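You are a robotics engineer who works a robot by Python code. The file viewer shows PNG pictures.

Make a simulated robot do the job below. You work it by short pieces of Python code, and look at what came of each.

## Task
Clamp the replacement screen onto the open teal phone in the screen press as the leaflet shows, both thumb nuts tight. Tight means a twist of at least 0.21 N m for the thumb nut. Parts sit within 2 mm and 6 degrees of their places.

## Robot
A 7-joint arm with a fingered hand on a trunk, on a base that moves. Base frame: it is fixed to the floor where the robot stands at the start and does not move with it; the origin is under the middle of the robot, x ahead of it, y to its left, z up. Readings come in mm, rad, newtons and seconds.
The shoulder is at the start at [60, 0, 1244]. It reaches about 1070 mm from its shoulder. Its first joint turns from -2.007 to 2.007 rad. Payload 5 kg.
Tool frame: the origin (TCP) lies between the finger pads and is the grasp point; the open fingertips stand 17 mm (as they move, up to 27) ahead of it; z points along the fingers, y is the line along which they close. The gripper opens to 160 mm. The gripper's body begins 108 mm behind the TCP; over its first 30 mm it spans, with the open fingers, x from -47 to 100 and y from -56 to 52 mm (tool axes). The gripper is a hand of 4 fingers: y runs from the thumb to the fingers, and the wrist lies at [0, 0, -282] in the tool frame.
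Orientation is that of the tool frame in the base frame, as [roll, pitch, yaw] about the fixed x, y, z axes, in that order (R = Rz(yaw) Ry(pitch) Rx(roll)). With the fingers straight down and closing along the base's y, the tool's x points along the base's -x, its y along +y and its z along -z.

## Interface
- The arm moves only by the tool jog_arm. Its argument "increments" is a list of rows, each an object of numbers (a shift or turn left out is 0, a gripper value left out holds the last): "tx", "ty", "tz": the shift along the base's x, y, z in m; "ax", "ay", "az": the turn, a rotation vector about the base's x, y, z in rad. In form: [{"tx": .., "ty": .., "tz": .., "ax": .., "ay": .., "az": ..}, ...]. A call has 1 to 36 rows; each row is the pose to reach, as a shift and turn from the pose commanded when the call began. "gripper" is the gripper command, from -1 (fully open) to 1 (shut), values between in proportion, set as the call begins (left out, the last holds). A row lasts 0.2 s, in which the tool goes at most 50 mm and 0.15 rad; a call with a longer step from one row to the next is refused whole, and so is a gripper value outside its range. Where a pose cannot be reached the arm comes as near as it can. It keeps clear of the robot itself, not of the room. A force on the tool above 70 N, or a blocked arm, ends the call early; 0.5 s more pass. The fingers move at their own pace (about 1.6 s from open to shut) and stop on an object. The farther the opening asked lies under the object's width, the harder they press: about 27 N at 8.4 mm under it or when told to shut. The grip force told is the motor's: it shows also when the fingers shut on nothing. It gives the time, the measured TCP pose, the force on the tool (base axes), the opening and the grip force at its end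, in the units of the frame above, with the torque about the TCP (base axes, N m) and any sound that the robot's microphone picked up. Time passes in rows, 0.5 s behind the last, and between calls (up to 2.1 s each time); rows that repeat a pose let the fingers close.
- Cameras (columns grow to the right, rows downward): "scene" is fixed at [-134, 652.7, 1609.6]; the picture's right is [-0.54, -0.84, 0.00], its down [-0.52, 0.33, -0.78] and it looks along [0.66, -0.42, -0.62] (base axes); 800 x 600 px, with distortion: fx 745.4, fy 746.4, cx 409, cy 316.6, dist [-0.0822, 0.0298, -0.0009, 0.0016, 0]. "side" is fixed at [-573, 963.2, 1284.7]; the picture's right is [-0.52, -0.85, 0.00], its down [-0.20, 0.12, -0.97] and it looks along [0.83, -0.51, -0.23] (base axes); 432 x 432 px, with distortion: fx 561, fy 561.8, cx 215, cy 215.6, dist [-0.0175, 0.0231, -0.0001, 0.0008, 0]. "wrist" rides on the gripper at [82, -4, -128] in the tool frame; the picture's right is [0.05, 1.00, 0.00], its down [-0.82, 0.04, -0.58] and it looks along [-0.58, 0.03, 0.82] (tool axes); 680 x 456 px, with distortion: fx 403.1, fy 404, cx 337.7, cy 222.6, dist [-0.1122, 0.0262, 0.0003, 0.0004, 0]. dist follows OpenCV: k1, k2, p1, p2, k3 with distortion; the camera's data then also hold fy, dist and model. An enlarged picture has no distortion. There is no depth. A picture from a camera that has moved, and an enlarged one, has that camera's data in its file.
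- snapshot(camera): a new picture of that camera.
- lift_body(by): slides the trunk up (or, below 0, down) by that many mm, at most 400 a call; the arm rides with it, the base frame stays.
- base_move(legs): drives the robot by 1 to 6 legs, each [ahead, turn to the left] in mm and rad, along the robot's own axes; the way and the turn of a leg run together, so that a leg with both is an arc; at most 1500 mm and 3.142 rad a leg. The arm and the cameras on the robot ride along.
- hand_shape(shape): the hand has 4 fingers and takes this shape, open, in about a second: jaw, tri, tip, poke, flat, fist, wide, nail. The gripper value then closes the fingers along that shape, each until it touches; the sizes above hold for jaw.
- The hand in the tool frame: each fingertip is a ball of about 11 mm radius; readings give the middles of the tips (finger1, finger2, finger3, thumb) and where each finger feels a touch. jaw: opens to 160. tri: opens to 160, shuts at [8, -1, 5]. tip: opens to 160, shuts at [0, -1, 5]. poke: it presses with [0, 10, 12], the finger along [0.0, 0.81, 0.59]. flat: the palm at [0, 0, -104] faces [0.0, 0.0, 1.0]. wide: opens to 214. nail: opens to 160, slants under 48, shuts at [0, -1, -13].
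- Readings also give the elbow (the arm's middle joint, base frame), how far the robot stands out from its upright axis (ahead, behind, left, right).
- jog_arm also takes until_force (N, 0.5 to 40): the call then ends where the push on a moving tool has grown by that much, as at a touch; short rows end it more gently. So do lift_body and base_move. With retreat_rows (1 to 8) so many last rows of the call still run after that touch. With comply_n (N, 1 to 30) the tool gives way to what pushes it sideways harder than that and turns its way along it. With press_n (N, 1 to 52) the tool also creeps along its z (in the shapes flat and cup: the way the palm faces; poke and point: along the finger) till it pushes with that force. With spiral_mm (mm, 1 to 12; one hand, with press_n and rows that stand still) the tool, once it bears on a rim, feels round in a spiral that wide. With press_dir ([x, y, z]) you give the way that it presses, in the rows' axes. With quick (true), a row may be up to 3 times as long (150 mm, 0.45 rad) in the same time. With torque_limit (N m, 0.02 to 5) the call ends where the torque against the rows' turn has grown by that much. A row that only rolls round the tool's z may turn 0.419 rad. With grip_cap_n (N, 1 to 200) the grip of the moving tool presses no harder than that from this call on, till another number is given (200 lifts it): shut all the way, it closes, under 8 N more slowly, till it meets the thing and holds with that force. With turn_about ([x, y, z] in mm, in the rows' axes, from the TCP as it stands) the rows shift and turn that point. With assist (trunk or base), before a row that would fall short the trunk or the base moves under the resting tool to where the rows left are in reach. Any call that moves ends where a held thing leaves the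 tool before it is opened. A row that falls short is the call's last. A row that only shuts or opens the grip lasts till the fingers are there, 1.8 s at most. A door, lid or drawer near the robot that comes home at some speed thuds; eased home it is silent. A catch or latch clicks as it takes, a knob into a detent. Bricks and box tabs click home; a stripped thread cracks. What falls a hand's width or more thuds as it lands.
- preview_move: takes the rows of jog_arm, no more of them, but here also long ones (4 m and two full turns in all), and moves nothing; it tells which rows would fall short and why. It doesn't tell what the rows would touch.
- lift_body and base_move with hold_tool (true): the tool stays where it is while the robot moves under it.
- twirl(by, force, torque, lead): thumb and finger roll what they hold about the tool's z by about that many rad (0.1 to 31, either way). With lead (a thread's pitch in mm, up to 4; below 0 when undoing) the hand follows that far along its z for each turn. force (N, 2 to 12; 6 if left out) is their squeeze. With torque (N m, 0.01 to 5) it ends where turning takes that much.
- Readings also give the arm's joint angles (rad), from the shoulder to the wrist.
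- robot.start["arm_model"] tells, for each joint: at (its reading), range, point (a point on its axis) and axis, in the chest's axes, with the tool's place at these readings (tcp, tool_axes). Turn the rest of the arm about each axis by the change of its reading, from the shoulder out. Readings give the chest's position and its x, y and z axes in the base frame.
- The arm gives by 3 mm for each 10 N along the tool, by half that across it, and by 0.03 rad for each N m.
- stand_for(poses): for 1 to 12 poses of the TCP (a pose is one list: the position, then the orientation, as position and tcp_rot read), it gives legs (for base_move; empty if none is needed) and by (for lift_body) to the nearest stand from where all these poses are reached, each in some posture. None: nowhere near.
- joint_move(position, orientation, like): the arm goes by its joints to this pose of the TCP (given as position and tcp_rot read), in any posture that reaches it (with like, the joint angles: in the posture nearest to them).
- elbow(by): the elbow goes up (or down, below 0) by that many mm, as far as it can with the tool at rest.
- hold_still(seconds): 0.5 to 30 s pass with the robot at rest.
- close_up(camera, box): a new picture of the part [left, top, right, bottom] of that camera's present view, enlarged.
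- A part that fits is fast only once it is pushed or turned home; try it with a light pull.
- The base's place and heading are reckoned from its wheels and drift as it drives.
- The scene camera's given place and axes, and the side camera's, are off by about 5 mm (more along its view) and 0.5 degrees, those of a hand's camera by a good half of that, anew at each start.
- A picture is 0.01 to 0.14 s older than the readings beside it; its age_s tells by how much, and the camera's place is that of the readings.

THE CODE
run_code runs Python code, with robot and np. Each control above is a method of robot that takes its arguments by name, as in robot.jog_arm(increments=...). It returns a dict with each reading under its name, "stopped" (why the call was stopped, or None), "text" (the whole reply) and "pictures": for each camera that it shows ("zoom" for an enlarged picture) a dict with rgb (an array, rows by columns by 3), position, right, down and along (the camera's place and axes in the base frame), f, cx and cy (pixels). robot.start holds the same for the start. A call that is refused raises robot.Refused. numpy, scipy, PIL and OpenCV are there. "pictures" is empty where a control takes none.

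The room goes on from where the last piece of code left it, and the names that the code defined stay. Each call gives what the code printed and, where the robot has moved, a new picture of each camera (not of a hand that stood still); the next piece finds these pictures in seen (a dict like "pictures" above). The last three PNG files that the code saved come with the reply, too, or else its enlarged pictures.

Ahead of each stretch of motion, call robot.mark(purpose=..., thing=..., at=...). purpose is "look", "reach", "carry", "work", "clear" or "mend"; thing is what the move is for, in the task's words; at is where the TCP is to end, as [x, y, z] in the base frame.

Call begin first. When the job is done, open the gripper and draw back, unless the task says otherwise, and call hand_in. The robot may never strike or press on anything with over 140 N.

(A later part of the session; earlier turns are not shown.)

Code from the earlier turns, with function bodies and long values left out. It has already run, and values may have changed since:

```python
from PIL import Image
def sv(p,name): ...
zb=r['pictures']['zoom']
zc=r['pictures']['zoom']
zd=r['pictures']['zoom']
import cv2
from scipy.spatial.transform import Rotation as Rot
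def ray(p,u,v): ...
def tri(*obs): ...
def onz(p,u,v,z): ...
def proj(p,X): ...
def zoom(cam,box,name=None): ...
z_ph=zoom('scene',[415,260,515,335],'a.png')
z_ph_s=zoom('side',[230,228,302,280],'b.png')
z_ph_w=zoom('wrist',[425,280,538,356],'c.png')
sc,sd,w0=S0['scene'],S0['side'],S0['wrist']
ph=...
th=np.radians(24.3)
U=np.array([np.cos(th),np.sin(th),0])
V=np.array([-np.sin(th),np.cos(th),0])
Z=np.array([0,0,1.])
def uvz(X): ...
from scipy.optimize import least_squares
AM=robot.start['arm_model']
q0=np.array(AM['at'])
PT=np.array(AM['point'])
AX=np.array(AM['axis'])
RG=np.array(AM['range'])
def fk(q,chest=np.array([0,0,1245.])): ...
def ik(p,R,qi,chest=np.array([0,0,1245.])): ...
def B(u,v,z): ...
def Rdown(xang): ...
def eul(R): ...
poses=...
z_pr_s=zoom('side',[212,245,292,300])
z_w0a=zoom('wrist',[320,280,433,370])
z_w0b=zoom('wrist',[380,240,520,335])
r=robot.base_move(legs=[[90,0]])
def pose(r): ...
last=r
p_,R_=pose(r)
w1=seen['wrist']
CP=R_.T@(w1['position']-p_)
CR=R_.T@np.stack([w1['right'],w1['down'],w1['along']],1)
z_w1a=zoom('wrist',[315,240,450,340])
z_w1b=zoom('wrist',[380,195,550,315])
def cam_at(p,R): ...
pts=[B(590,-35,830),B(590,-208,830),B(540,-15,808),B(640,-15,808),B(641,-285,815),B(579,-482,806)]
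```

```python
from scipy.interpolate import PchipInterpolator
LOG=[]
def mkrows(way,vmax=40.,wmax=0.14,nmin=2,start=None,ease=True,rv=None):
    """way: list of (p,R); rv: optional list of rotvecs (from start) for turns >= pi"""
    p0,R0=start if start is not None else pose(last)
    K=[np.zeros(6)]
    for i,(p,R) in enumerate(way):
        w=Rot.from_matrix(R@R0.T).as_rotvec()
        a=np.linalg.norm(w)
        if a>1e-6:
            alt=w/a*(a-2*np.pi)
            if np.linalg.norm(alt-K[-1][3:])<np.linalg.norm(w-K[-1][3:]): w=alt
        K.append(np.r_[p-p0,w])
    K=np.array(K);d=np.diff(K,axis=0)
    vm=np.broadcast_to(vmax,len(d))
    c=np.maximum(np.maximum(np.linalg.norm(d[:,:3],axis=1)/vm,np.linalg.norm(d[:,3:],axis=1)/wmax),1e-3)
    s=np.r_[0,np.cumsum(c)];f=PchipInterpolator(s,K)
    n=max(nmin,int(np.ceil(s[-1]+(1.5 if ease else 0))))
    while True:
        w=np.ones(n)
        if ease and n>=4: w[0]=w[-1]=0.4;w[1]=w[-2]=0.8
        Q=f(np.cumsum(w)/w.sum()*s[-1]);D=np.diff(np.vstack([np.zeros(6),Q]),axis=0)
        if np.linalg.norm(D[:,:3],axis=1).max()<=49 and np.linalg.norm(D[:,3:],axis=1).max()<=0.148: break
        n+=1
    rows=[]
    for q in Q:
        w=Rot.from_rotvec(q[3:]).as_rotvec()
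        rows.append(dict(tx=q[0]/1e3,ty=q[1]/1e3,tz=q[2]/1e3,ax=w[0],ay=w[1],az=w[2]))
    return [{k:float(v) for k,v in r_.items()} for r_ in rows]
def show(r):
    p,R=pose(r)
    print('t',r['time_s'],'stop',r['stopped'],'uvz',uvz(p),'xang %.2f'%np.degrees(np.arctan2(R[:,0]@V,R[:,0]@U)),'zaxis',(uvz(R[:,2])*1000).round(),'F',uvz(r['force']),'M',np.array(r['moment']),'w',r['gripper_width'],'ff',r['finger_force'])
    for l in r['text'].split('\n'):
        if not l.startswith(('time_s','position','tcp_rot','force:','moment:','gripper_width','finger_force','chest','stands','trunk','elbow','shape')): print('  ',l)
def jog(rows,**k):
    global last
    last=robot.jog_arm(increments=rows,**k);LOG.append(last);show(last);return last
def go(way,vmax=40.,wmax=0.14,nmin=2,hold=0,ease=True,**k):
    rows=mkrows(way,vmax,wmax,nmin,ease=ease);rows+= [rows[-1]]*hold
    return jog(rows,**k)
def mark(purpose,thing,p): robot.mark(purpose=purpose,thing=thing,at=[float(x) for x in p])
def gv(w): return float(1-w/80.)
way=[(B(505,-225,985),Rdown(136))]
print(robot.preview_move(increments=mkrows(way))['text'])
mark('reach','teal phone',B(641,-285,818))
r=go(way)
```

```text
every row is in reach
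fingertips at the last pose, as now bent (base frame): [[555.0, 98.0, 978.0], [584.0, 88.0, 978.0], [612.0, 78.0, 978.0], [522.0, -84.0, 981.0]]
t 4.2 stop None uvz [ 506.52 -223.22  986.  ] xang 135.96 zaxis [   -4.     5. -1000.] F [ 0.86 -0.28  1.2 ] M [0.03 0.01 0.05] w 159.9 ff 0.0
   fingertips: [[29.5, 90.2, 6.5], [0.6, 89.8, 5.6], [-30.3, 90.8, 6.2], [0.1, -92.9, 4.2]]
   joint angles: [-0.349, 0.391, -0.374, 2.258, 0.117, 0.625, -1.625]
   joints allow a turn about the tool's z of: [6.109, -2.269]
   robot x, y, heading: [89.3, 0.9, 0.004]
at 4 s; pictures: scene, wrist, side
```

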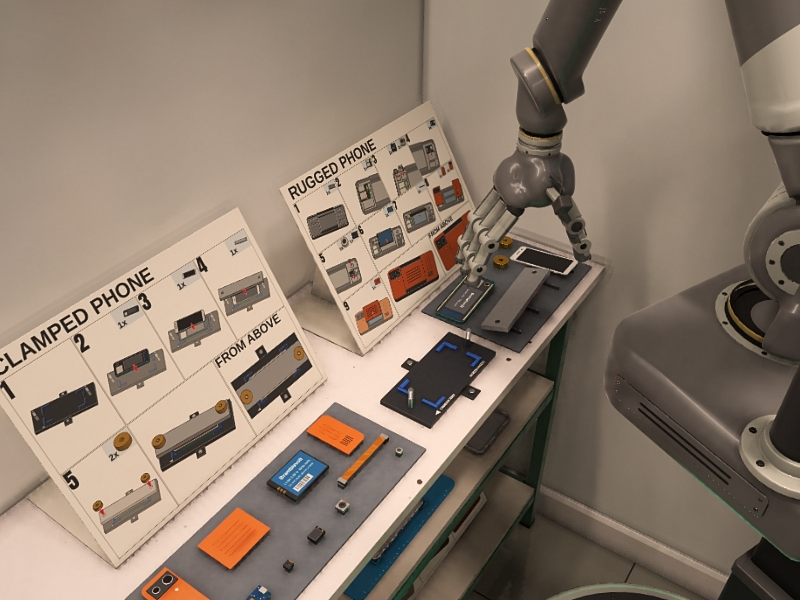

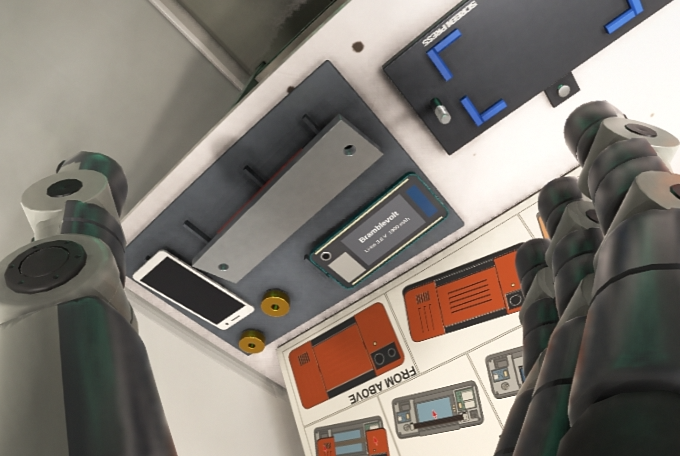

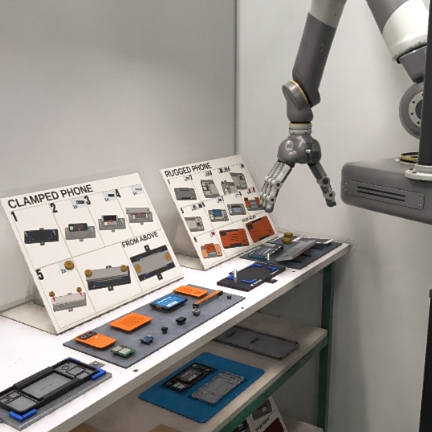

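```python
w2=seen['wrist'];r2=last
p_,R_=pose(last);print(R_.T@(w2['position']-p_),R_.T@np.stack([w2['right'],w2['down'],w2['along']],1))
z_w2a=zoom('wrist',[375,0,660,165],'a.png'); z_w2b=zoom('wrist',[290,160,465,295],'b.png'); z_w2c=zoom('wrist',[125,230,305,360],'c.png')
z_w2d=zoom('wrist',[180,100,400,290]); z_w2e=zoom('wrist',[380,15,530,160])
z_hand=zoom('scene',[440,140,620,300]); z_hand_s=zoom('side',[255,125,345,215])
```

```text
[  82.7    -4.9  -126.81] [[ 0.05 -0.81 -0.58]
 [ 1.    0.04  0.03]
 [ 0.   -0.58  0.82]]
at 4 s; pictures: a.png, b.png, c.png
```

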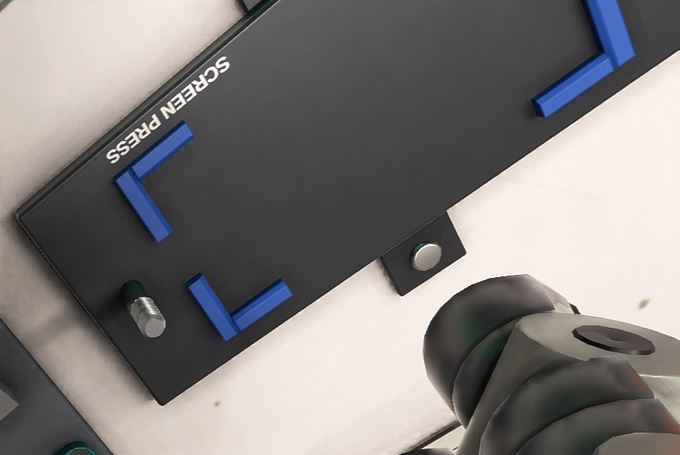

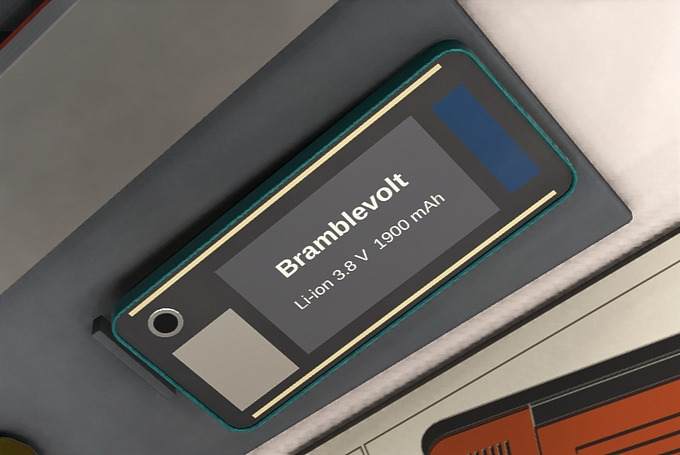

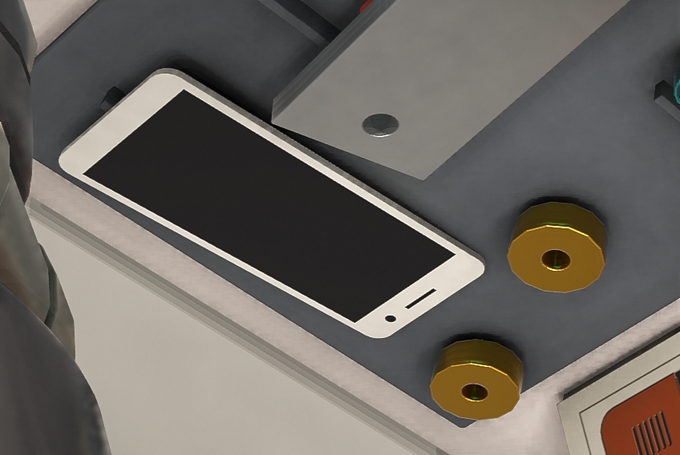

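```python
OBS=[]  # (viewname, picture, pointname, u, v, sigma_px)
def add(view,p,d,s=1.5):
    for k,(u,v) in d.items(): OBS.append((view,p,k,u,v,s))
add('scene',z_ph,{k:o[0][1:] for k,o in ph.items()}); add('w0',z_ph_w,{k:o[1][1:] for k,o in ph.items()})
add('scene',z_ph,dict(holeNear=(659,491),bar4=(527,518),bar3=(740,542)))
add('scene',zd,dict(scr1=(342,164),scr2=(260,245),scr3=(598,340),scr4=(673,254),fcam=(304,174),nutA=(187,107),nutB=(157,248),holeFar=(393,335),bar1=(329,302),bar2=(502,314)))
add('scene',zb,dict(spot=(393,557)))
add('w0',z_w0a,dict(scr4=(160,152),scr3=(305,114),scr2=(391,279),scr1=(258,312),fcam=(290,316),nutA=(338,397),nutB=(497,310),holeFar=(453,183),bar2=(385,165),bar1=(434,222)))
add('w0',z_w0b,dict(holeNear=(584,204),bar3=(621,153),bar4=(638,224)))
add('w1',z_w1a,dict(scr4=(160,128),scr3=(304,88),scr2=(386,269),scr1=(255,303),fcam=(286,307),nutA=(333,389),nutB=(490,297),holeFar=(450,159),bar2=(383,137),bar1=(429,206)))
add('w1',z_w1b,dict(holeNear=(541,154),bar3=(577,103),cam=(345,335),sh2=(336,354),sh3=(386,336),sh4=(401,386),sh1=(351,404),b2=(395,310),b1=(411,376)))
add('w2',z_w2b,dict(sh2=(173,351),sh3=(231,309),sh4=(299,369),sh1=(241,410),b2=(216,271),b3=(412,116),b4=(499,209),b1=(308,356),u2=(433,104),u3=(462,83),u4=(541,170),u1=(511,194),cam=(166,321)))
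add('w2',z_w2c,dict(scr1=(358,321),scr2=(455,254),scr3=(184,90),scr4=(83,174),fcam=(390,319),nutB=(556,260),nutA=(475,392),holeFar=(380,125),bar1=(423,179),bar2=(272,121)))
add('scene',zc,dict(pl1=(445,61),pl2=(691,167),pl3=(350,548),pl4=(88,420),studR=(547,48),studL=(247,358),scrF=(241,221),scrN=(566,370)),2)
add('w2',z_w2a,dict(pl2=(19,215),pl1=(161,404),studR=(154,327),scrF=(427,257)),1.5)
add('side',z_pr_s,dict(pl4=(24,266),pl3=(192,302),pl2=(397,187),studL=(125,199),studR=(304,110),scrN=(323,254)),1.5)
add('side',z_ph_s,dict(cam=(290,165),nutA=(349,90),nutB=(337,123),holeNear=(334,227),bar4=(274,240)),1.5)
LEVEL=[['nutA','nutB'],['pl1','pl2','pl3','pl4'],['studL','studR'],['scrF','scrN']]
def corr(p,view,C):
    """picture with corrected camera"""
    c={k:v for k,v in p.items() if k!='rgb'};M=np.stack([p['right'],p['down'],p['along']],1);pos=np.array(p['position'],float)
    e=C[view] if view in('scene','side') else C['wrist']
    pos=pos+M@e[:3];M=M@Rot.from_rotvec(e[3:]).as_matrix()
    if view not in('scene','side') and view in C:
        n=C[view];pos=pos+n[:3];M=Rot.from_rotvec(n[3:]).as_matrix()@M
    c['position']=pos;c['right'],c['down'],c['along']=M.T
    if 'rgb' in p: c['rgb']=p['rgb']
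    return c
def BA(verbose=True,extra=None):
    global C,PTS
    views=sorted({o[0] for o in OBS}-{'scene','side'});cams=['scene','side','wrist']+views
    names=sorted({o[2] for o in OBS});names=[n for n in names if len({o[0] for o in OBS if o[2]==n})>=2]
    ob=[o for o in OBS if o[2] in names]
    X0=np.array([tri(*[(o[1],o[3],o[4]) for o in ob if o[2]==n])[0] for n in names])
    sg={'scene':[4,4,7]+[.007]*3,'side':[4,4,7]+[.007]*3,'wrist':[2.5,2.5,3.5]+[.004]*3}
    for v in views: sg[v]=[.5]*3+[.0012]*3
    sg['w0']=[2.5,2.5,.7,.0012,.0012,.004]
    SG=np.array([sg[c] for c in cams]);nc=len(cams)
    G={}
    for o in ob: G.setdefault((o[0],id(o[1])),[]).append(o)
    G=[(g[0][0],g[0][1],[names.index(o[2]) for o in g],np.array([o[3:5] for o in g],float),np.array([o[5] for o in g])) for g in G.values()]
    def f(x,rep=False):
        E=x[:6*nc].reshape(-1,6);X=x[6*nc:].reshape(-1,3);C_=dict(zip(cams,E*SG));out=[E.ravel()]
        for v,p,ix,uv,s in G:
            d=proj(corr(p,v,C_),X[ix])-uv;out.append((d/s[:,None]).ravel())
            if rep: print(v,'rms %.2f'%np.sqrt((d**2).mean()),[(names[i],dd.round(1).tolist()) for i,dd in zip(ix,d) if np.abs(dd).max()>3])
        for L in LEVEL:
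            z=np.array([X[names.index(n),2] for n in L if n in names]);out.append((z-z.mean())/0.15)
        if extra: out.append(extra(dict(zip(names,X)),C_))
        return np.concatenate(out)
    s=least_squares(f,np.r_[np.zeros(6*nc),X0.ravel()],loss='soft_l1',f_scale=2)
    C=dict(zip(cams,s.x[:6*nc].reshape(-1,6)*SG));PTS=dict(zip(names,s.x[6*nc:].reshape(-1,3)))
    if verbose:
        f(s.x,True);cov=np.linalg.inv(s.jac.T@s.jac);sd_=np.sqrt(np.diag(cov))[6*nc:].reshape(-1,3)
        for c in cams: print(c,C[c][:3],np.degrees(C[c][3:]))
        for n,e in zip(names,sd_): print(n,uvz(PTS[n]),e)
BA()
```

```text
scene rms 0.89 []
w0 rms 1.02 [('b2', [0.1, 3.6])]
scene rms 0.66 []
w0 rms 0.41 []
w0 rms 0.31 []
w1 rms 0.45 []
w1 rms 1.05 []
w2 rms 1.11 [('u2', [-1.4, 3.1])]
w2 rms 0.65 []
scene rms 0.70 []
w2 rms 0.48 []
side rms 0.46 []
side rms 0.60 []
scene [ 3.05  1.61 -8.55] [ 0.03  0.15 -0.55]
side [-0.87 -3.31  3.12] [0.42 0.29 0.29]
wrist [-0.05  0.35  3.73] [-0.18  0.03  0.13]
w0 [-0.56 -0.48 -0.35] [-0.02  0.03 -0.  ]
w1 [0.11 0.08 0.36] [ 0.04 -0.08 -0.01]
w2 [-0.05 -0.04 -0.22] [-0.    0.03 -0.  ]
b1 [ 655.37 -315.76  821.53] [2.41 2.31 3.53]
b2 [ 615.24 -315.84  821.66] [2.37 2.3  3.48]
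b3 [ 614.17 -248.24  815.43] [2.4  2.3  3.45]
b4 [ 654.08 -248.33  814.47] [2.42 2.31 3.52]
bar1 [ 588.62 -432.02  818.05] [2.38 2.29 3.51]
bar2 [ 541.45 -435.65  830.44] [2.34 2.27 3.45]
bar3 [ 526.48 -239.28  831.06] [2.36 2.31 3.3 ]
bar4 [ 574.05 -235.45  818.48] [2.38 2.32 3.39]
cam [ 618.65 -336.91  823.82] [2.37 2.3  3.48]
fcam [ 626.99 -495.77  810.06] [2.47 2.3  3.64]
holeFar [ 564.06 -418.99  824.77] [2.35 2.28 3.46]
holeNear [ 551.71 -252.06  824.58] [2.36 2.31 3.35]
nutA [ 662.06 -490.25  821.98] [2.48 2.31 3.6 ]
nutB [ 635.97 -423.8   821.97] [2.4  2.29 3.59]
pl1 [ 613.25 -196.22  811.49] [2.47 2.32 3.33]
pl2 [ 522.82 -194.94  811.5 ] [2.43 2.3  3.33]
pl3 [524.99   2.5  811.51] [2.57 2.32 3.33]
pl4 [615.01   2.54 811.49] [2.66 2.31 3.33]
scr1 [ 620.49 -505.4   810.23] [2.48 2.29 3.65]
scr2 [ 620.5  -456.09  810.64] [2.43 2.3  3.59]
scr3 [ 521.63 -455.03  819.24] [2.36 2.27 3.46]
scr4 [ 521.44 -504.68  818.8 ] [2.39 2.26 3.53]
scrF [627.81 -97.65 807.96] [2.51 2.34 3.38]
scrN [511.75 -96.71 807.95] [2.61 2.48 3.39]
sh1 [ 657.61 -342.26  824.58] [2.41 2.31 3.54]
sh2 [ 627.62 -342.45  824.83] [2.38 2.3  3.5 ]
sh3 [ 627.21 -320.98  822.72] [2.39 2.3  3.49]
sh4 [ 657.21 -320.49  822.5 ] [2.41 2.31 3.53]
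studL [570.37 -13.33 847.79] [2.56 2.28 3.32]
studR [ 568.64 -180.75  847.8 ] [2.4  2.25 3.31]
u1 [ 652.2  -243.49  813.96] [2.42 2.31 3.51]
u2 [ 615.97 -243.41  814.89] [2.41 2.31 3.46]
u3 [ 616.26 -233.75  813.22] [2.4  2.3  3.45]
u4 [ 652.21 -233.56  812.56] [2.43 2.31 3.51]
at 4 s; pictures: none, as the robot has not moved
```

```python
def sphere_outline(p,c,r,n=60):
    d=c-p['position'];L=np.linalg.norm(d);d/=L
    a=np.cross(d,[0.3,0.5,0.8]);a/=np.linalg.norm(a);b=np.cross(d,a)
    t=np.linspace(0,2*np.pi,n);rr=r*np.sqrt(1-(r/L)**2)
    return proj(p,c-d*r*r/L+rr*(np.outer(np.cos(t),a)+np.outer(np.sin(t),b)))
def tips(r):
    p,R=pose(r);return p+np.array(r['fingertips'])@R.T
def over(p,polys=(),pts=(),name='a.png',col=(0,255,0),gamma=1.0,scale=1):
    im=(255*(p['rgb']/255.)**gamma).astype(np.uint8).copy()
    if scale!=1: im=cv2.resize(im,None,fx=scale,fy=scale,interpolation=cv2.INTER_CUBIC)
    T=lambda q:np.round(((np.array(q)+0.5)*scale-0.5)*16).astype(np.int32)
    for q in polys: cv2.polylines(im,[T(q)],False,col,1,cv2.LINE_AA,4)
    for q in pts: cv2.circle(im,tuple(int(a) for a in T(q)),32,(255,0,255),-1,cv2.LINE_AA,4)
    Image.fromarray(im).save(name)
zf=zoom('wrist',[490,80,680,280]);zt=zoom('wrist',[0,120,190,260]);zh=zoom('scene',[445,195,605,300])
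for z,v,n in ((zf,'w2','a.png'),(zt,'w2','b.png'),(zh,'scene','c.png')):
    c=corr(z,v,C);over(c,[sphere_outline(c,t,11) for t in tips(last)],proj(c,tips(last)),n,gamma=0.7)
```

```text
at 4 s; pictures: a.png, b.png, c.png
```

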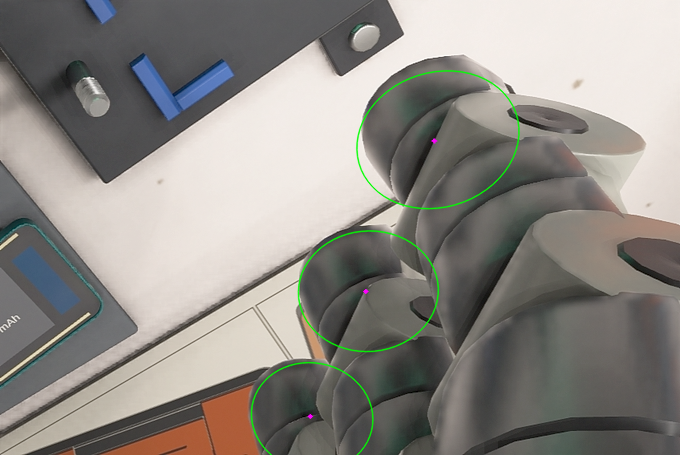

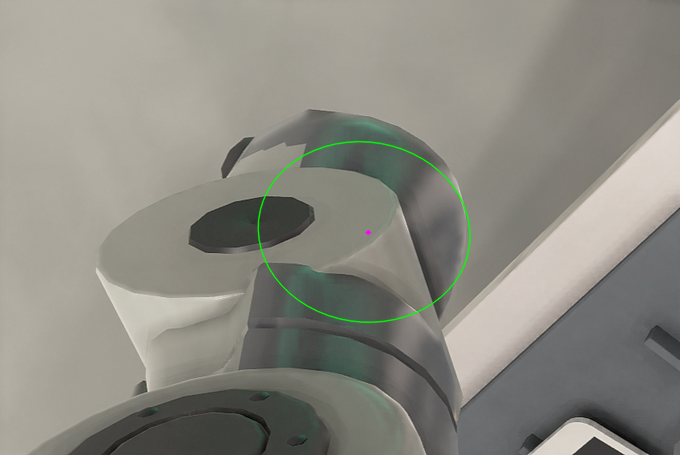

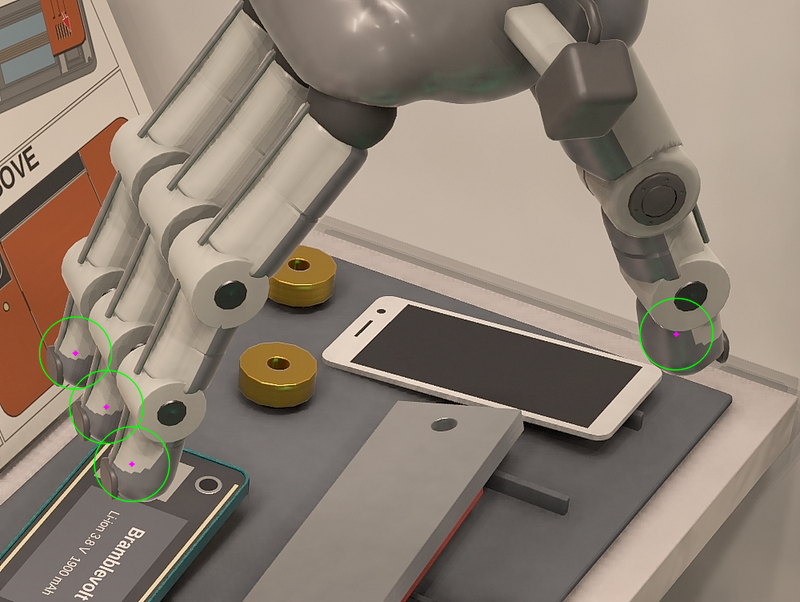

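```python
def unit(a): return a/np.linalg.norm(a)
def frame(x,z):
    z=unit(z);x=unit(x-z*(x@z));return np.stack([x,np.cross(z,x),z],1)
ax=unit((PTS['u3']+PTS['u4'])/2-(PTS['b1']+PTS['b2'])/2+ (PTS['b3']+PTS['b4']-PTS['b1']-PTS['b2'])/2)
ax=B(-0.017,np.cos(np.radians(6)),-np.sin(np.radians(6)))
n_ph=unit(np.cross(unit(np.cross(ax,Z)),ax));print(uvz(n_ph))
Rg=frame(ax,-n_ph);pg=B(634.7,-288,818.8)
way=[(B(610,-268,915),Rot.from_rotvec(Z*0.15).as_matrix()@Rg),(pg+n_ph*55,Rg)]
print(robot.preview_move(increments=mkrows(way))['text'])
r=go(way,gripper=gv(72),hold=1)
```

```text
[-0.    0.1   0.99]
every row is in reach
fingertips at the last pose, as now bent (base frame): [[763.0, 67.0, 864.0], [776.0, 40.0, 867.0], [789.0, 13.0, 870.0], [611.0, -38.0, 869.0]]
t 6.4 stop None uvz [ 632.71 -282.72  872.2 ] xang 91.09 zaxis [  -1. -108. -994.] F [0.29 0.64 0.8 ] M [ 0.01 -0.01 -0.02] w 67.6 ff 0.0
   fingertips: [[29.4, 44.7, 6.3], [-0.2, 45.2, 5.4], [-30.4, 44.1, 5.6], [-0.4, -46.7, 4.5]]
   joint angles: [-0.438, 0.892, -0.482, 1.824, 0.403, 0.604, -0.962]
   joints allow a turn about the tool's z of: [4.712, -3.142]
   robot x, y, heading: [89.3, 0.9, 0.004]
at 6 s; pictures: scene, wrist, side
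```

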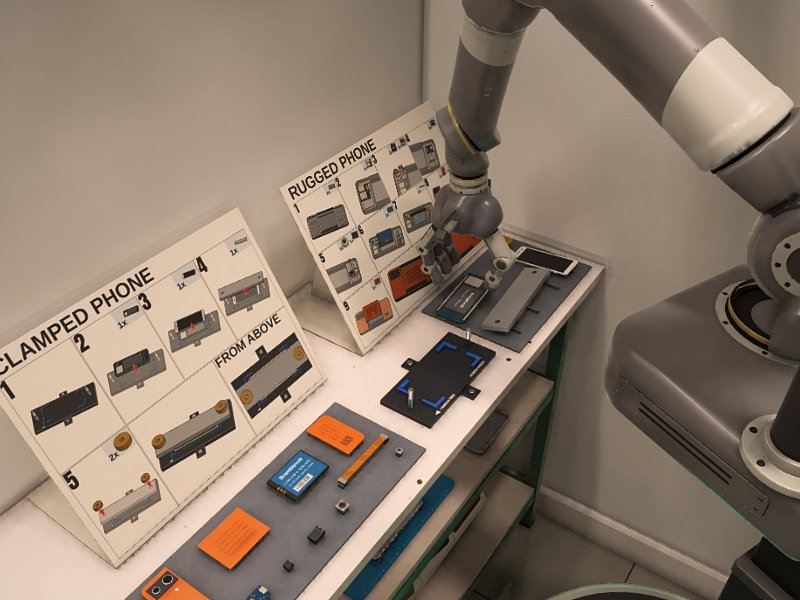

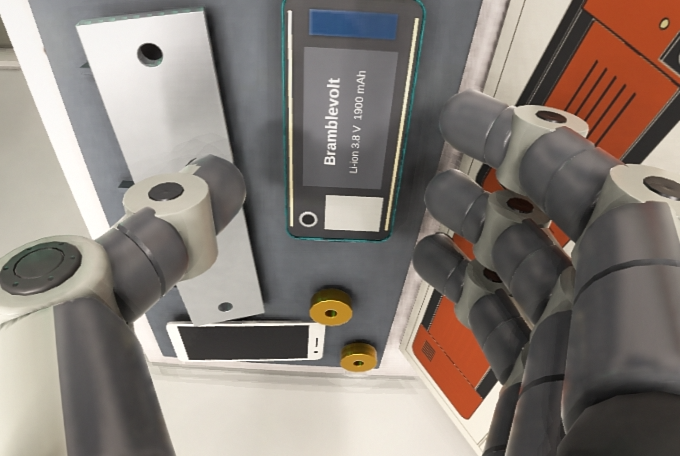

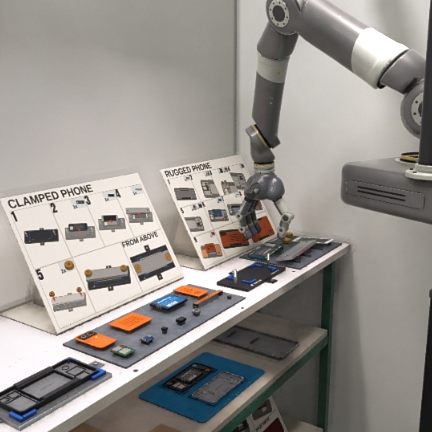

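```python
w3=seen['wrist'];r3=last
z_w3a=zoom('wrist',[270,0,440,120],'a.png'); z_w3b=zoom('wrist',[260,135,430,250],'b.png'); z_w3c=zoom('wrist',[155,265,390,385],'c.png'); z_w3d=zoom('wrist',[60,0,230,110])
```

```text
at 6 s; pictures: a.png, b.png, c.png
```

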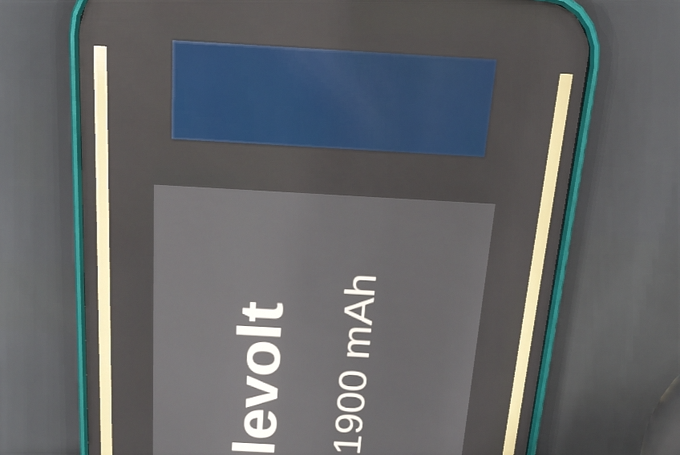

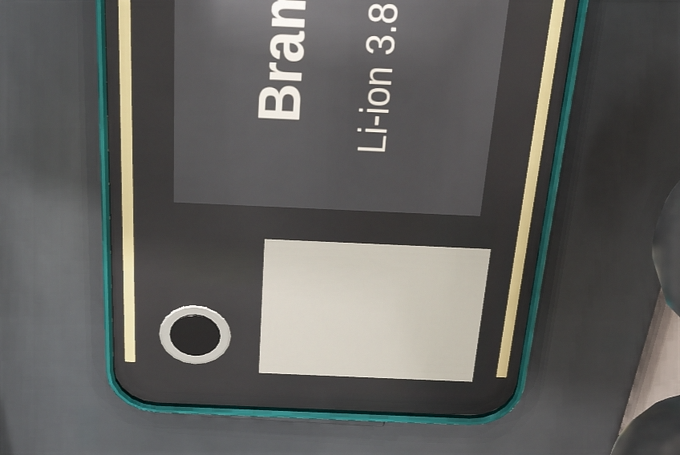

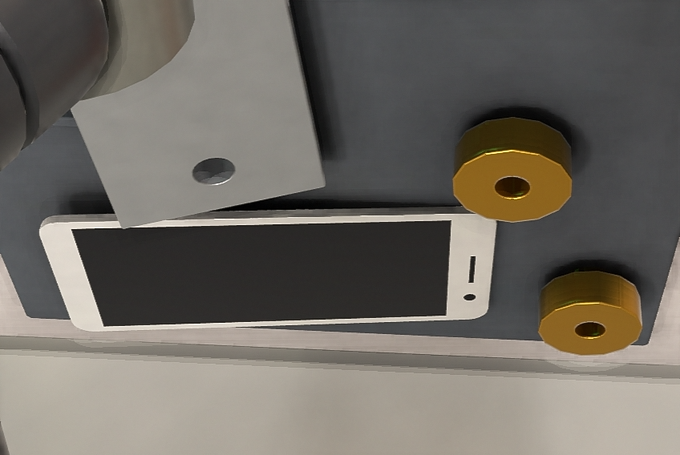

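```python
zh=zoom('scene',[410,215,540,315]);zh2=zoom('side',[228,195,310,265])
for z,v,n in ((zh,'scene','a.png'),(zh2,'side','b.png')):
    c=corr(z,v,C);over(c,[sphere_outline(c,t,11) for t in tips(last)],proj(c,tips(last)),n,gamma=0.7,scale=1 if v=='scene' else 2)
sv(z_w3d,'c.png')
```

```text
at 6 s; pictures: a.png, b.png, c.png
```

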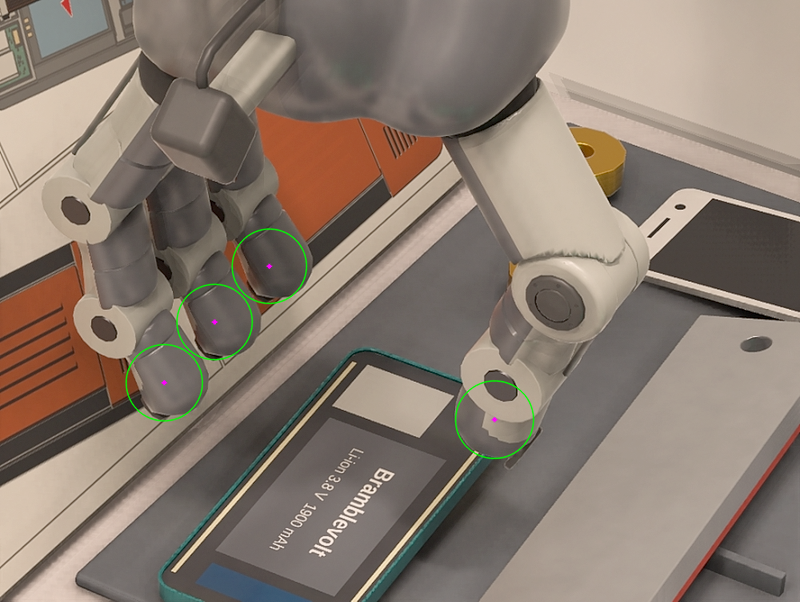

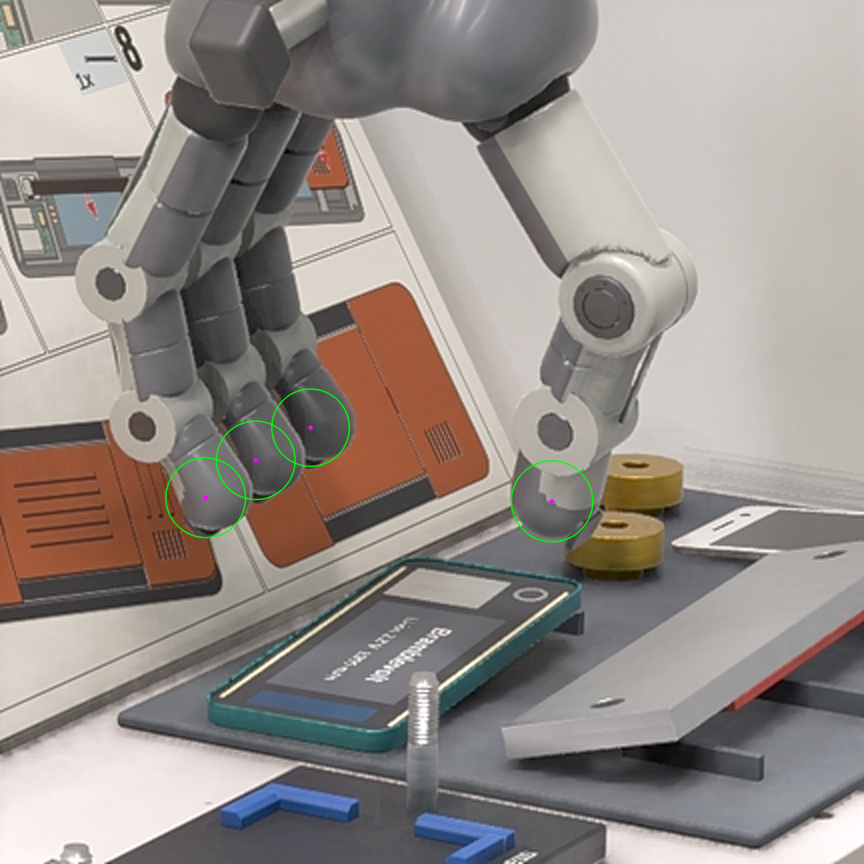

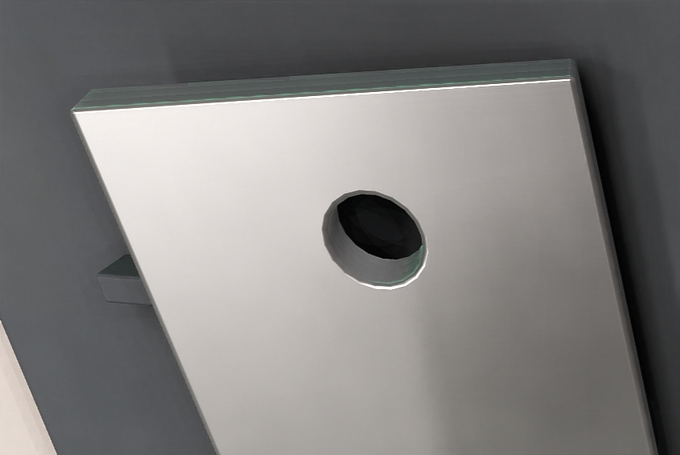

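```python
add('w3',z_w3a,dict(u3=(172,39),u4=(495,60),u1=(486,157),u2=(171,139),b3=(154,184),b4=(495,204)),2)
add('w3',z_w3b,dict(b2=(174,202),b1=(480,215),sh3=(265,239),sh4=(490,249),sh1=(472,381),sh2=(259,373),cam=(195,334)),2)
add('w3',z_w3c,dict(nutB=(512,187),nutA=(590,330),holeFar=(214,171),bar1=(325,186),bar2=(122,228),scr3=(72,229),scr4=(104,326),scr1=(446,315),scr2=(450,220),fcam=(469,297)))
add('w3',z_w3d,dict(holeNear=(375,240),bar3=(74,111),bar4=(574,79)),3)
# mat corners (top face)
add('scene',z_ph,dict(matc=(49,411)),2);add('w2',z_w2b,dict(matc=(632,221)),2);add('side',z_ph_s,dict(matc=(55,235)),2)
add('scene',zb,dict(mat1=(726,186)),2);add('w1',z_w1a,dict(mat1=(69,49)),2);add('w0',z_w0a,dict(mat1=(69,71)),2)
add('w2',w2,dict(spot=(358.5,46.5)),0.7)
BA()
c=corr(z_w3a,'w3',C);c2=corr(z_w3b,'w3',C)
names=['b1','b2','b3','b4','sh1','sh2','sh3','sh4','u1','u2','u3','u4','cam']
Q=np.array([PTS[n] for n in names]);cen=Q.mean(0);n_ph=np.linalg.svd(Q-cen)[2][2];n_ph*=np.sign(n_ph[2]);print('n',uvz(n_ph)*1000)
def onp(p,u,v,c0,n):
    o,d=ray(p,u,v);return o+d*((c0-o)@n)/(d@n)
for cc,L in ((c,[(71,60),(78,440),(598,70),(546,440),(530,0),(100,45),(566,73)]),(c2,[(97,10),(107,350),(587,10),(528,360),(200,416),(440,424),(130,361),(502,377)])):
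    for q in L: print(q,uvz(onp(cc,*q,cen+n_ph*0.5,n_ph)))
```

```text
scene rms 0.88 []
w0 rms 1.14 [('b2', [-0.2, 4.2])]
scene rms 0.80 []
scene rms 1.46 []
w0 rms 0.62 []
w0 rms 0.33 []
w1 rms 0.46 []
w1 rms 1.08 []
w2 rms 1.28 [('u2', [-1.7, 3.8])]
w2 rms 0.69 []
scene rms 0.77 []
w2 rms 0.54 []
side rms 0.47 []
side rms 0.61 []
w3 rms 0.63 []
w3 rms 0.61 []
w3 rms 0.37 []
w3 rms 1.13 []
w2 rms 0.08 []
scene [ 2.17  1.82 -5.92] [ 0.02  0.17 -0.56]
side [-0.99 -2.68  2.44] [0.38 0.26 0.29]
wrist [-0.88  2.12  6.74] [-0.08 -0.02  0.09]
w0 [-0.67 -1.09 -0.31] [-0.01  0.03  0.01]
w1 [ 0.07 -0.08  0.34] [ 0.02 -0.07 -0.03]
w2 [ 0.1   0.22 -0.6 ] [0.03 0.04 0.04]
w3 [-0.11 -0.08  0.33] [-0.02  0.   -0.02]
b1 [ 657.37 -318.14  818.66] [1.05 1.22 3.21]
b2 [ 617.32 -318.44  818.96] [1.02 1.18 3.19]
b3 [ 616.27 -250.78  812.49] [1.06 1.25 3.15]
b4 [ 656.18 -250.64  811.51] [1.08 1.28 3.19]
bar1 [ 590.77 -434.71  815.2 ] [1.   1.07 3.26]
bar2 [ 543.28 -438.12  827.94] [0.97 1.03 3.24]
bar3 [ 528.64 -241.57  828.06] [1.07 1.21 3.09]
bar4 [ 576.21 -237.93  815.5 ] [1.08 1.24 3.11]
cam [ 620.66 -339.39  821.02] [1.01 1.16 3.2 ]
fcam [ 629.04 -498.39  807.18] [1.06 1.08 3.33]
holeFar [ 566.09 -421.57  821.98] [0.98 1.06 3.24]
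holeNear [ 553.55 -254.33  821.89] [1.06 1.21 3.11]
mat1 [ 491.78 -526.83  802.72] [1.52 1.03 3.53]
matc [ 690.1  -227.42  801.49] [1.4  1.43 3.3 ]
nutA [ 664.14 -492.83  819.14] [1.09 1.1  3.3 ]
nutB [ 637.97 -426.31  819.13] [1.01 1.11 3.29]
pl1 [ 615.2  -198.45  808.67] [1.27 1.39 3.08]
pl2 [ 524.65 -197.23  808.68] [1.19 1.32 3.08]
pl3 [526.92   0.48 808.69] [1.57 1.67 3.08]
pl4 [617.09   0.57 808.67] [1.67 1.68 3.08]
scr1 [ 622.43 -507.98  807.56] [1.06 1.07 3.34]
scr2 [ 622.57 -458.68  807.71] [1.03 1.09 3.3 ]
scr3 [ 523.64 -457.69  816.43] [0.97 1.01 3.27]
scr4 [ 523.24 -507.17  816.32] [0.99 1.   3.31]
scrF [629.72 -99.65 805.2 ] [1.34 1.54 3.13]
scrN [513.61 -98.8  805.18] [1.57 1.69 3.13]
sh1 [ 659.7  -344.73  821.68] [1.04 1.2  3.22]
sh2 [ 629.72 -345.    822.02] [1.02 1.17 3.2 ]
sh3 [ 629.4  -323.43  819.7 ] [1.02 1.19 3.19]
sh4 [ 659.27 -322.9   819.58] [1.04 1.22 3.21]
spot [ 502.89 -202.17  799.69] [1.25 1.32 3.21]
studL [572.36 -15.32 845.06] [1.59 1.66 3.08]
studR [ 570.58 -183.    845.07] [1.19 1.33 3.08]
u1 [ 654.33 -245.74  810.99] [1.08 1.29 3.18]
u2 [ 618.1  -245.94  811.95] [1.07 1.25 3.15]
u3 [ 618.03 -236.04  810.54] [1.07 1.26 3.14]
u4 [ 653.97 -235.79  809.83] [1.09 1.3  3.18]
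n [ 12.44 104.72 994.42]
(71, 60) [ 606.89 -238.71  811.5 ]
(78, 440) [ 607.21 -281.9   816.05]
(598, 70) [ 665.36 -235.82  810.47]
(546, 440) [ 667.2 -278.1  814.9]
(530, 0) [ 656.61 -229.63  809.92]
(100, 45) [ 610.09 -237.03  811.29]
(566, 73) [ 661.85 -236.35  810.57]
(97, 10) [ 607.73 -292.35  817.14]
(107, 350) [ 608.68 -342.11  822.37]
(587, 10) [ 666.31 -288.69  816.02]
(528, 360) [ 666.98 -340.37  821.46]
(200, 416) [ 621.79 -352.84  823.33]
(440, 424) [ 656.07 -352.29  822.85]
(130, 361) [ 611.84 -343.79  822.51]
(502, 377) [ 663.77 -343.49  821.83]
at 6 s; pictures: none, as the robot has not moved
```

```python
zf3=zoom('wrist',[170,70,530,310])
for z,v,n in ((zf3,'w3','a.png'),(zh,'scene','b.png'),(zh2,'side','c.png')):
    c=corr(z,v,C);over(c,[sphere_outline(c,t,11) for t in tips(last)],proj(c,tips(last)),n,gamma=0.7,scale=1 if v=='scene' else (2 if v=='side' else 1.5))
print(uvz(tips(last)))
```

```text
[[ 676.84 -253.33  862.65]
 [ 677.91 -282.65  866.74]
 [ 677.38 -312.71  869.8 ]
 [ 586.03 -284.48  867.89]]
at 6 s; pictures: a.png, b.png, c.png
```

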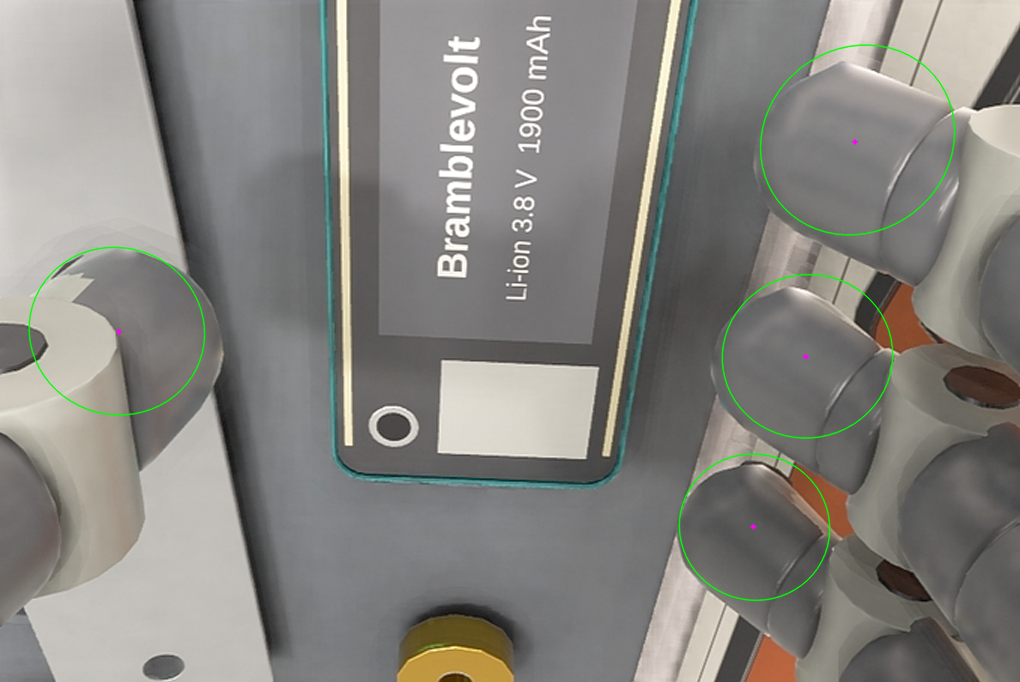

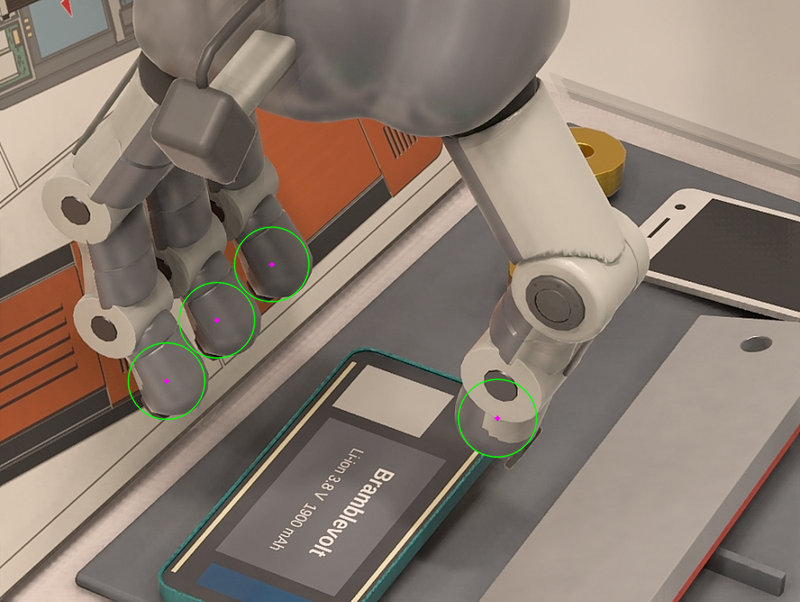

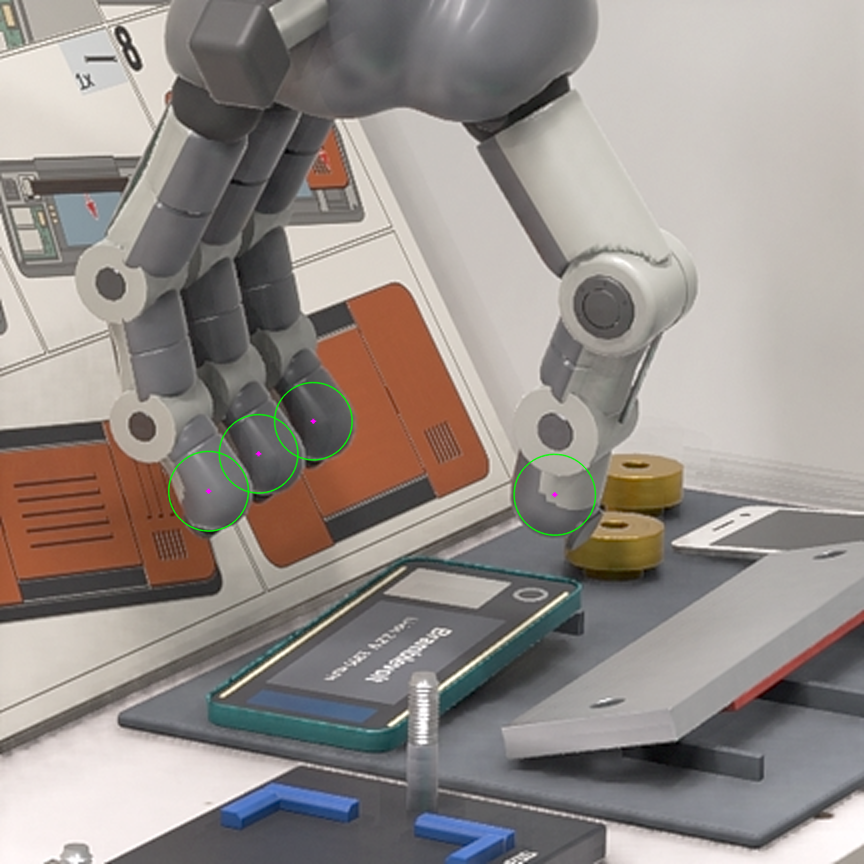

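```python
CPs=[]
for r_,w_ in ((robot.start,w0),(r2,w2),(r3,w3)):
    p_,R_=pose(r_);CPs.append(R_.T@(w_['position']-p_));print(CPs[-1],Rot.from_matrix(R_.T@np.stack([w_['right'],w_['down'],w_['along']],1)@CR.T).as_rotvec()*1000)
CPs.append(CP);CPm=np.mean(CPs,0);print(CPm)
ph_c=B(637.1,-291.0,816.6)
pg=ph_c+n_ph*7.2+U*3.3
Rg=frame(B(-0.0165,0.9945,-0.1047),-unit(B(0.004,0.1047,0.9945)))
print(uvz(pg))
mark('reach','teal phone',pg)
r=go([(pg+n_ph*25,Rg),(pg,Rg)],vmax=8,until_force=4)
print(uvz(tips(last)))
zoom('scene',[420,235,530,325],'a.png');zoom('side',[228,205,310,275],'b.png')
```

```text
[  81.17   -4.82 -126.08] [-2.02 -0.93  0.42]
[  82.7    -4.9  -126.81] [ 2.15 -3.1   2.47]
[  80.28   -2.82 -125.98] [-0.31 -1.21  0.86]
[  81.38   -4.19 -126.09]
[ 640.49 -290.25  823.76]
t 9.2 stop stopped in row 8: the force on the tool changed by as much as was asked; the commanded pose now lies on the row's line, as far along as the tool got uvz [ 641.31 -291.87  827.5 ] xang 91.09 zaxis [   1. -108. -994.] F [-0.02 -0.54  1.  ] M [ 0.03 -0.02 -0.03] w 71.1 ff 0.0
   fingertips: [[29.4, 46.9, 6.3], [0.1, 46.1, 5.8], [-31.2, 46.0, 5.4], [0.5, -47.2, 4.1]]
   touch: [[37.8, 46.1, 19.5], -, -, -]
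   joint angles: [-0.382, 0.991, -0.426, 1.756, 0.438, 0.55, -0.962]
   joints allow a turn about the tool's z of: [4.712, -3.142]
   robot x, y, heading: [89.3, 0.9, 0.004]
   stopped in row 8: the force on the tool changed by as much as was asked; the commanded pose now lies on the row's line, as far along as the tool got
[[ 687.65 -262.43  818.04]
 [ 687.41 -291.52  821.7 ]
 [ 687.9  -322.59  825.47]
 [ 594.12 -292.71  823.4 ]]
at 9 s; pictures: scene, wrist, side, a.png, b.png
```

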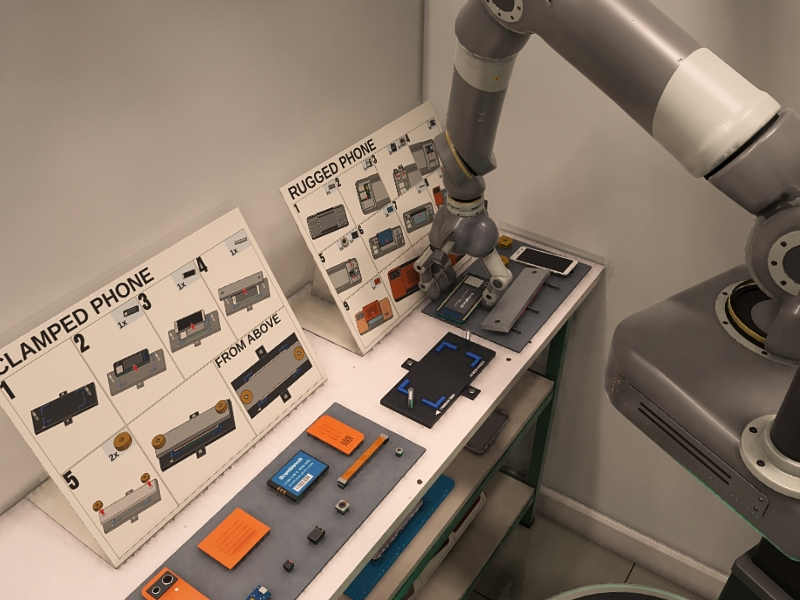

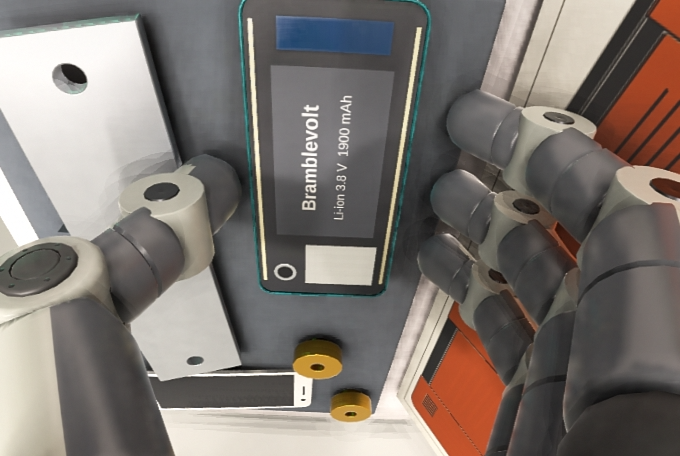

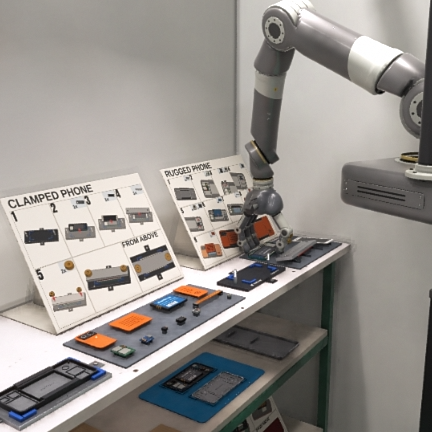

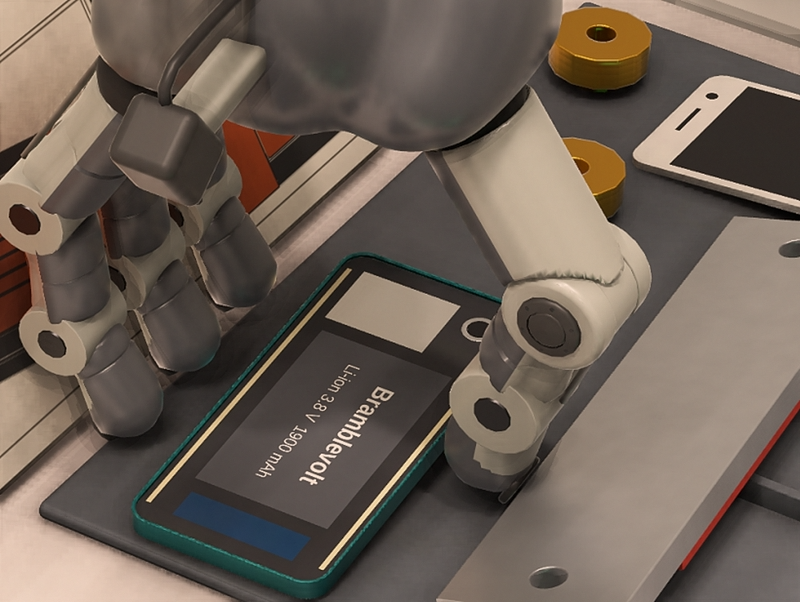

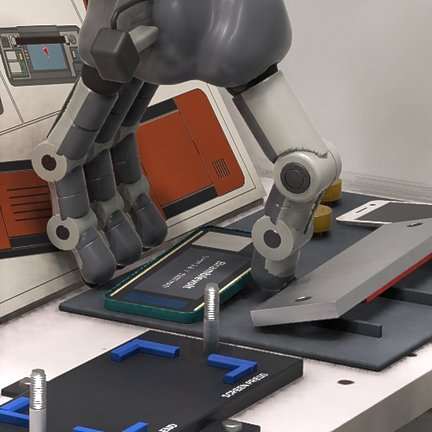

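```python
w4=seen['wrist'];r4=last
z_w4a=zoom('wrist',[230,0,440,140]); z_w4b=zoom('wrist',[235,190,415,310]); z_w4c=zoom('wrist',[140,320,385,435])
p_,R_=pose(last)
Rg2=Rot.from_rotvec(-0.018*V).as_matrix()@R_
pg2=p_-U*2.3-Z*0.3
r=go([(pg2,Rg2)],nmin=1,ease=False,hold=3,gripper=1.0,grip_cap_n=12)
print(uvz(tips(last)))
zoom('scene',[420,235,530,325],'a.png');zoom('wrist',[170,70,530,310],'b.png')
```

```text
t 10.5 stop None uvz [ 637.71 -290.35  827.2 ] xang 90.98 zaxis [  13. -106. -994.] F [0.39 0.37 1.  ] M [-0.01  0.02  0.02] w 54.3 ff 11.9
   mean force: [0.44, 0.5, 0.8]
   fingertips: [[30.2, 38.3, 6.5], [0.2, 37.0, 6.6], [-29.8, 37.1, 6.6], [0.0, -40.3, 3.8]]
   touch: [[33.2, 32.1, 13.6], [0.5, 28.1, 8.4], [-30.1, 27.7, 8.6], [-0.9, -29.7, 8.7]]
   joint angles: [-0.372, 0.981, -0.415, 1.777, 0.454, 0.518, -0.967]
   joints allow a turn about the tool's z of: [4.712, -3.142]
   robot x, y, heading: [89.3, 0.9, 0.004]
[[ 675.58 -260.31  817.98]
 [ 674.79 -290.17  821.04]
 [ 675.4  -320.    824.22]
 [ 597.48 -291.49  822.96]]
at 10 s; pictures: scene, wrist, side, a.png, b.png
```

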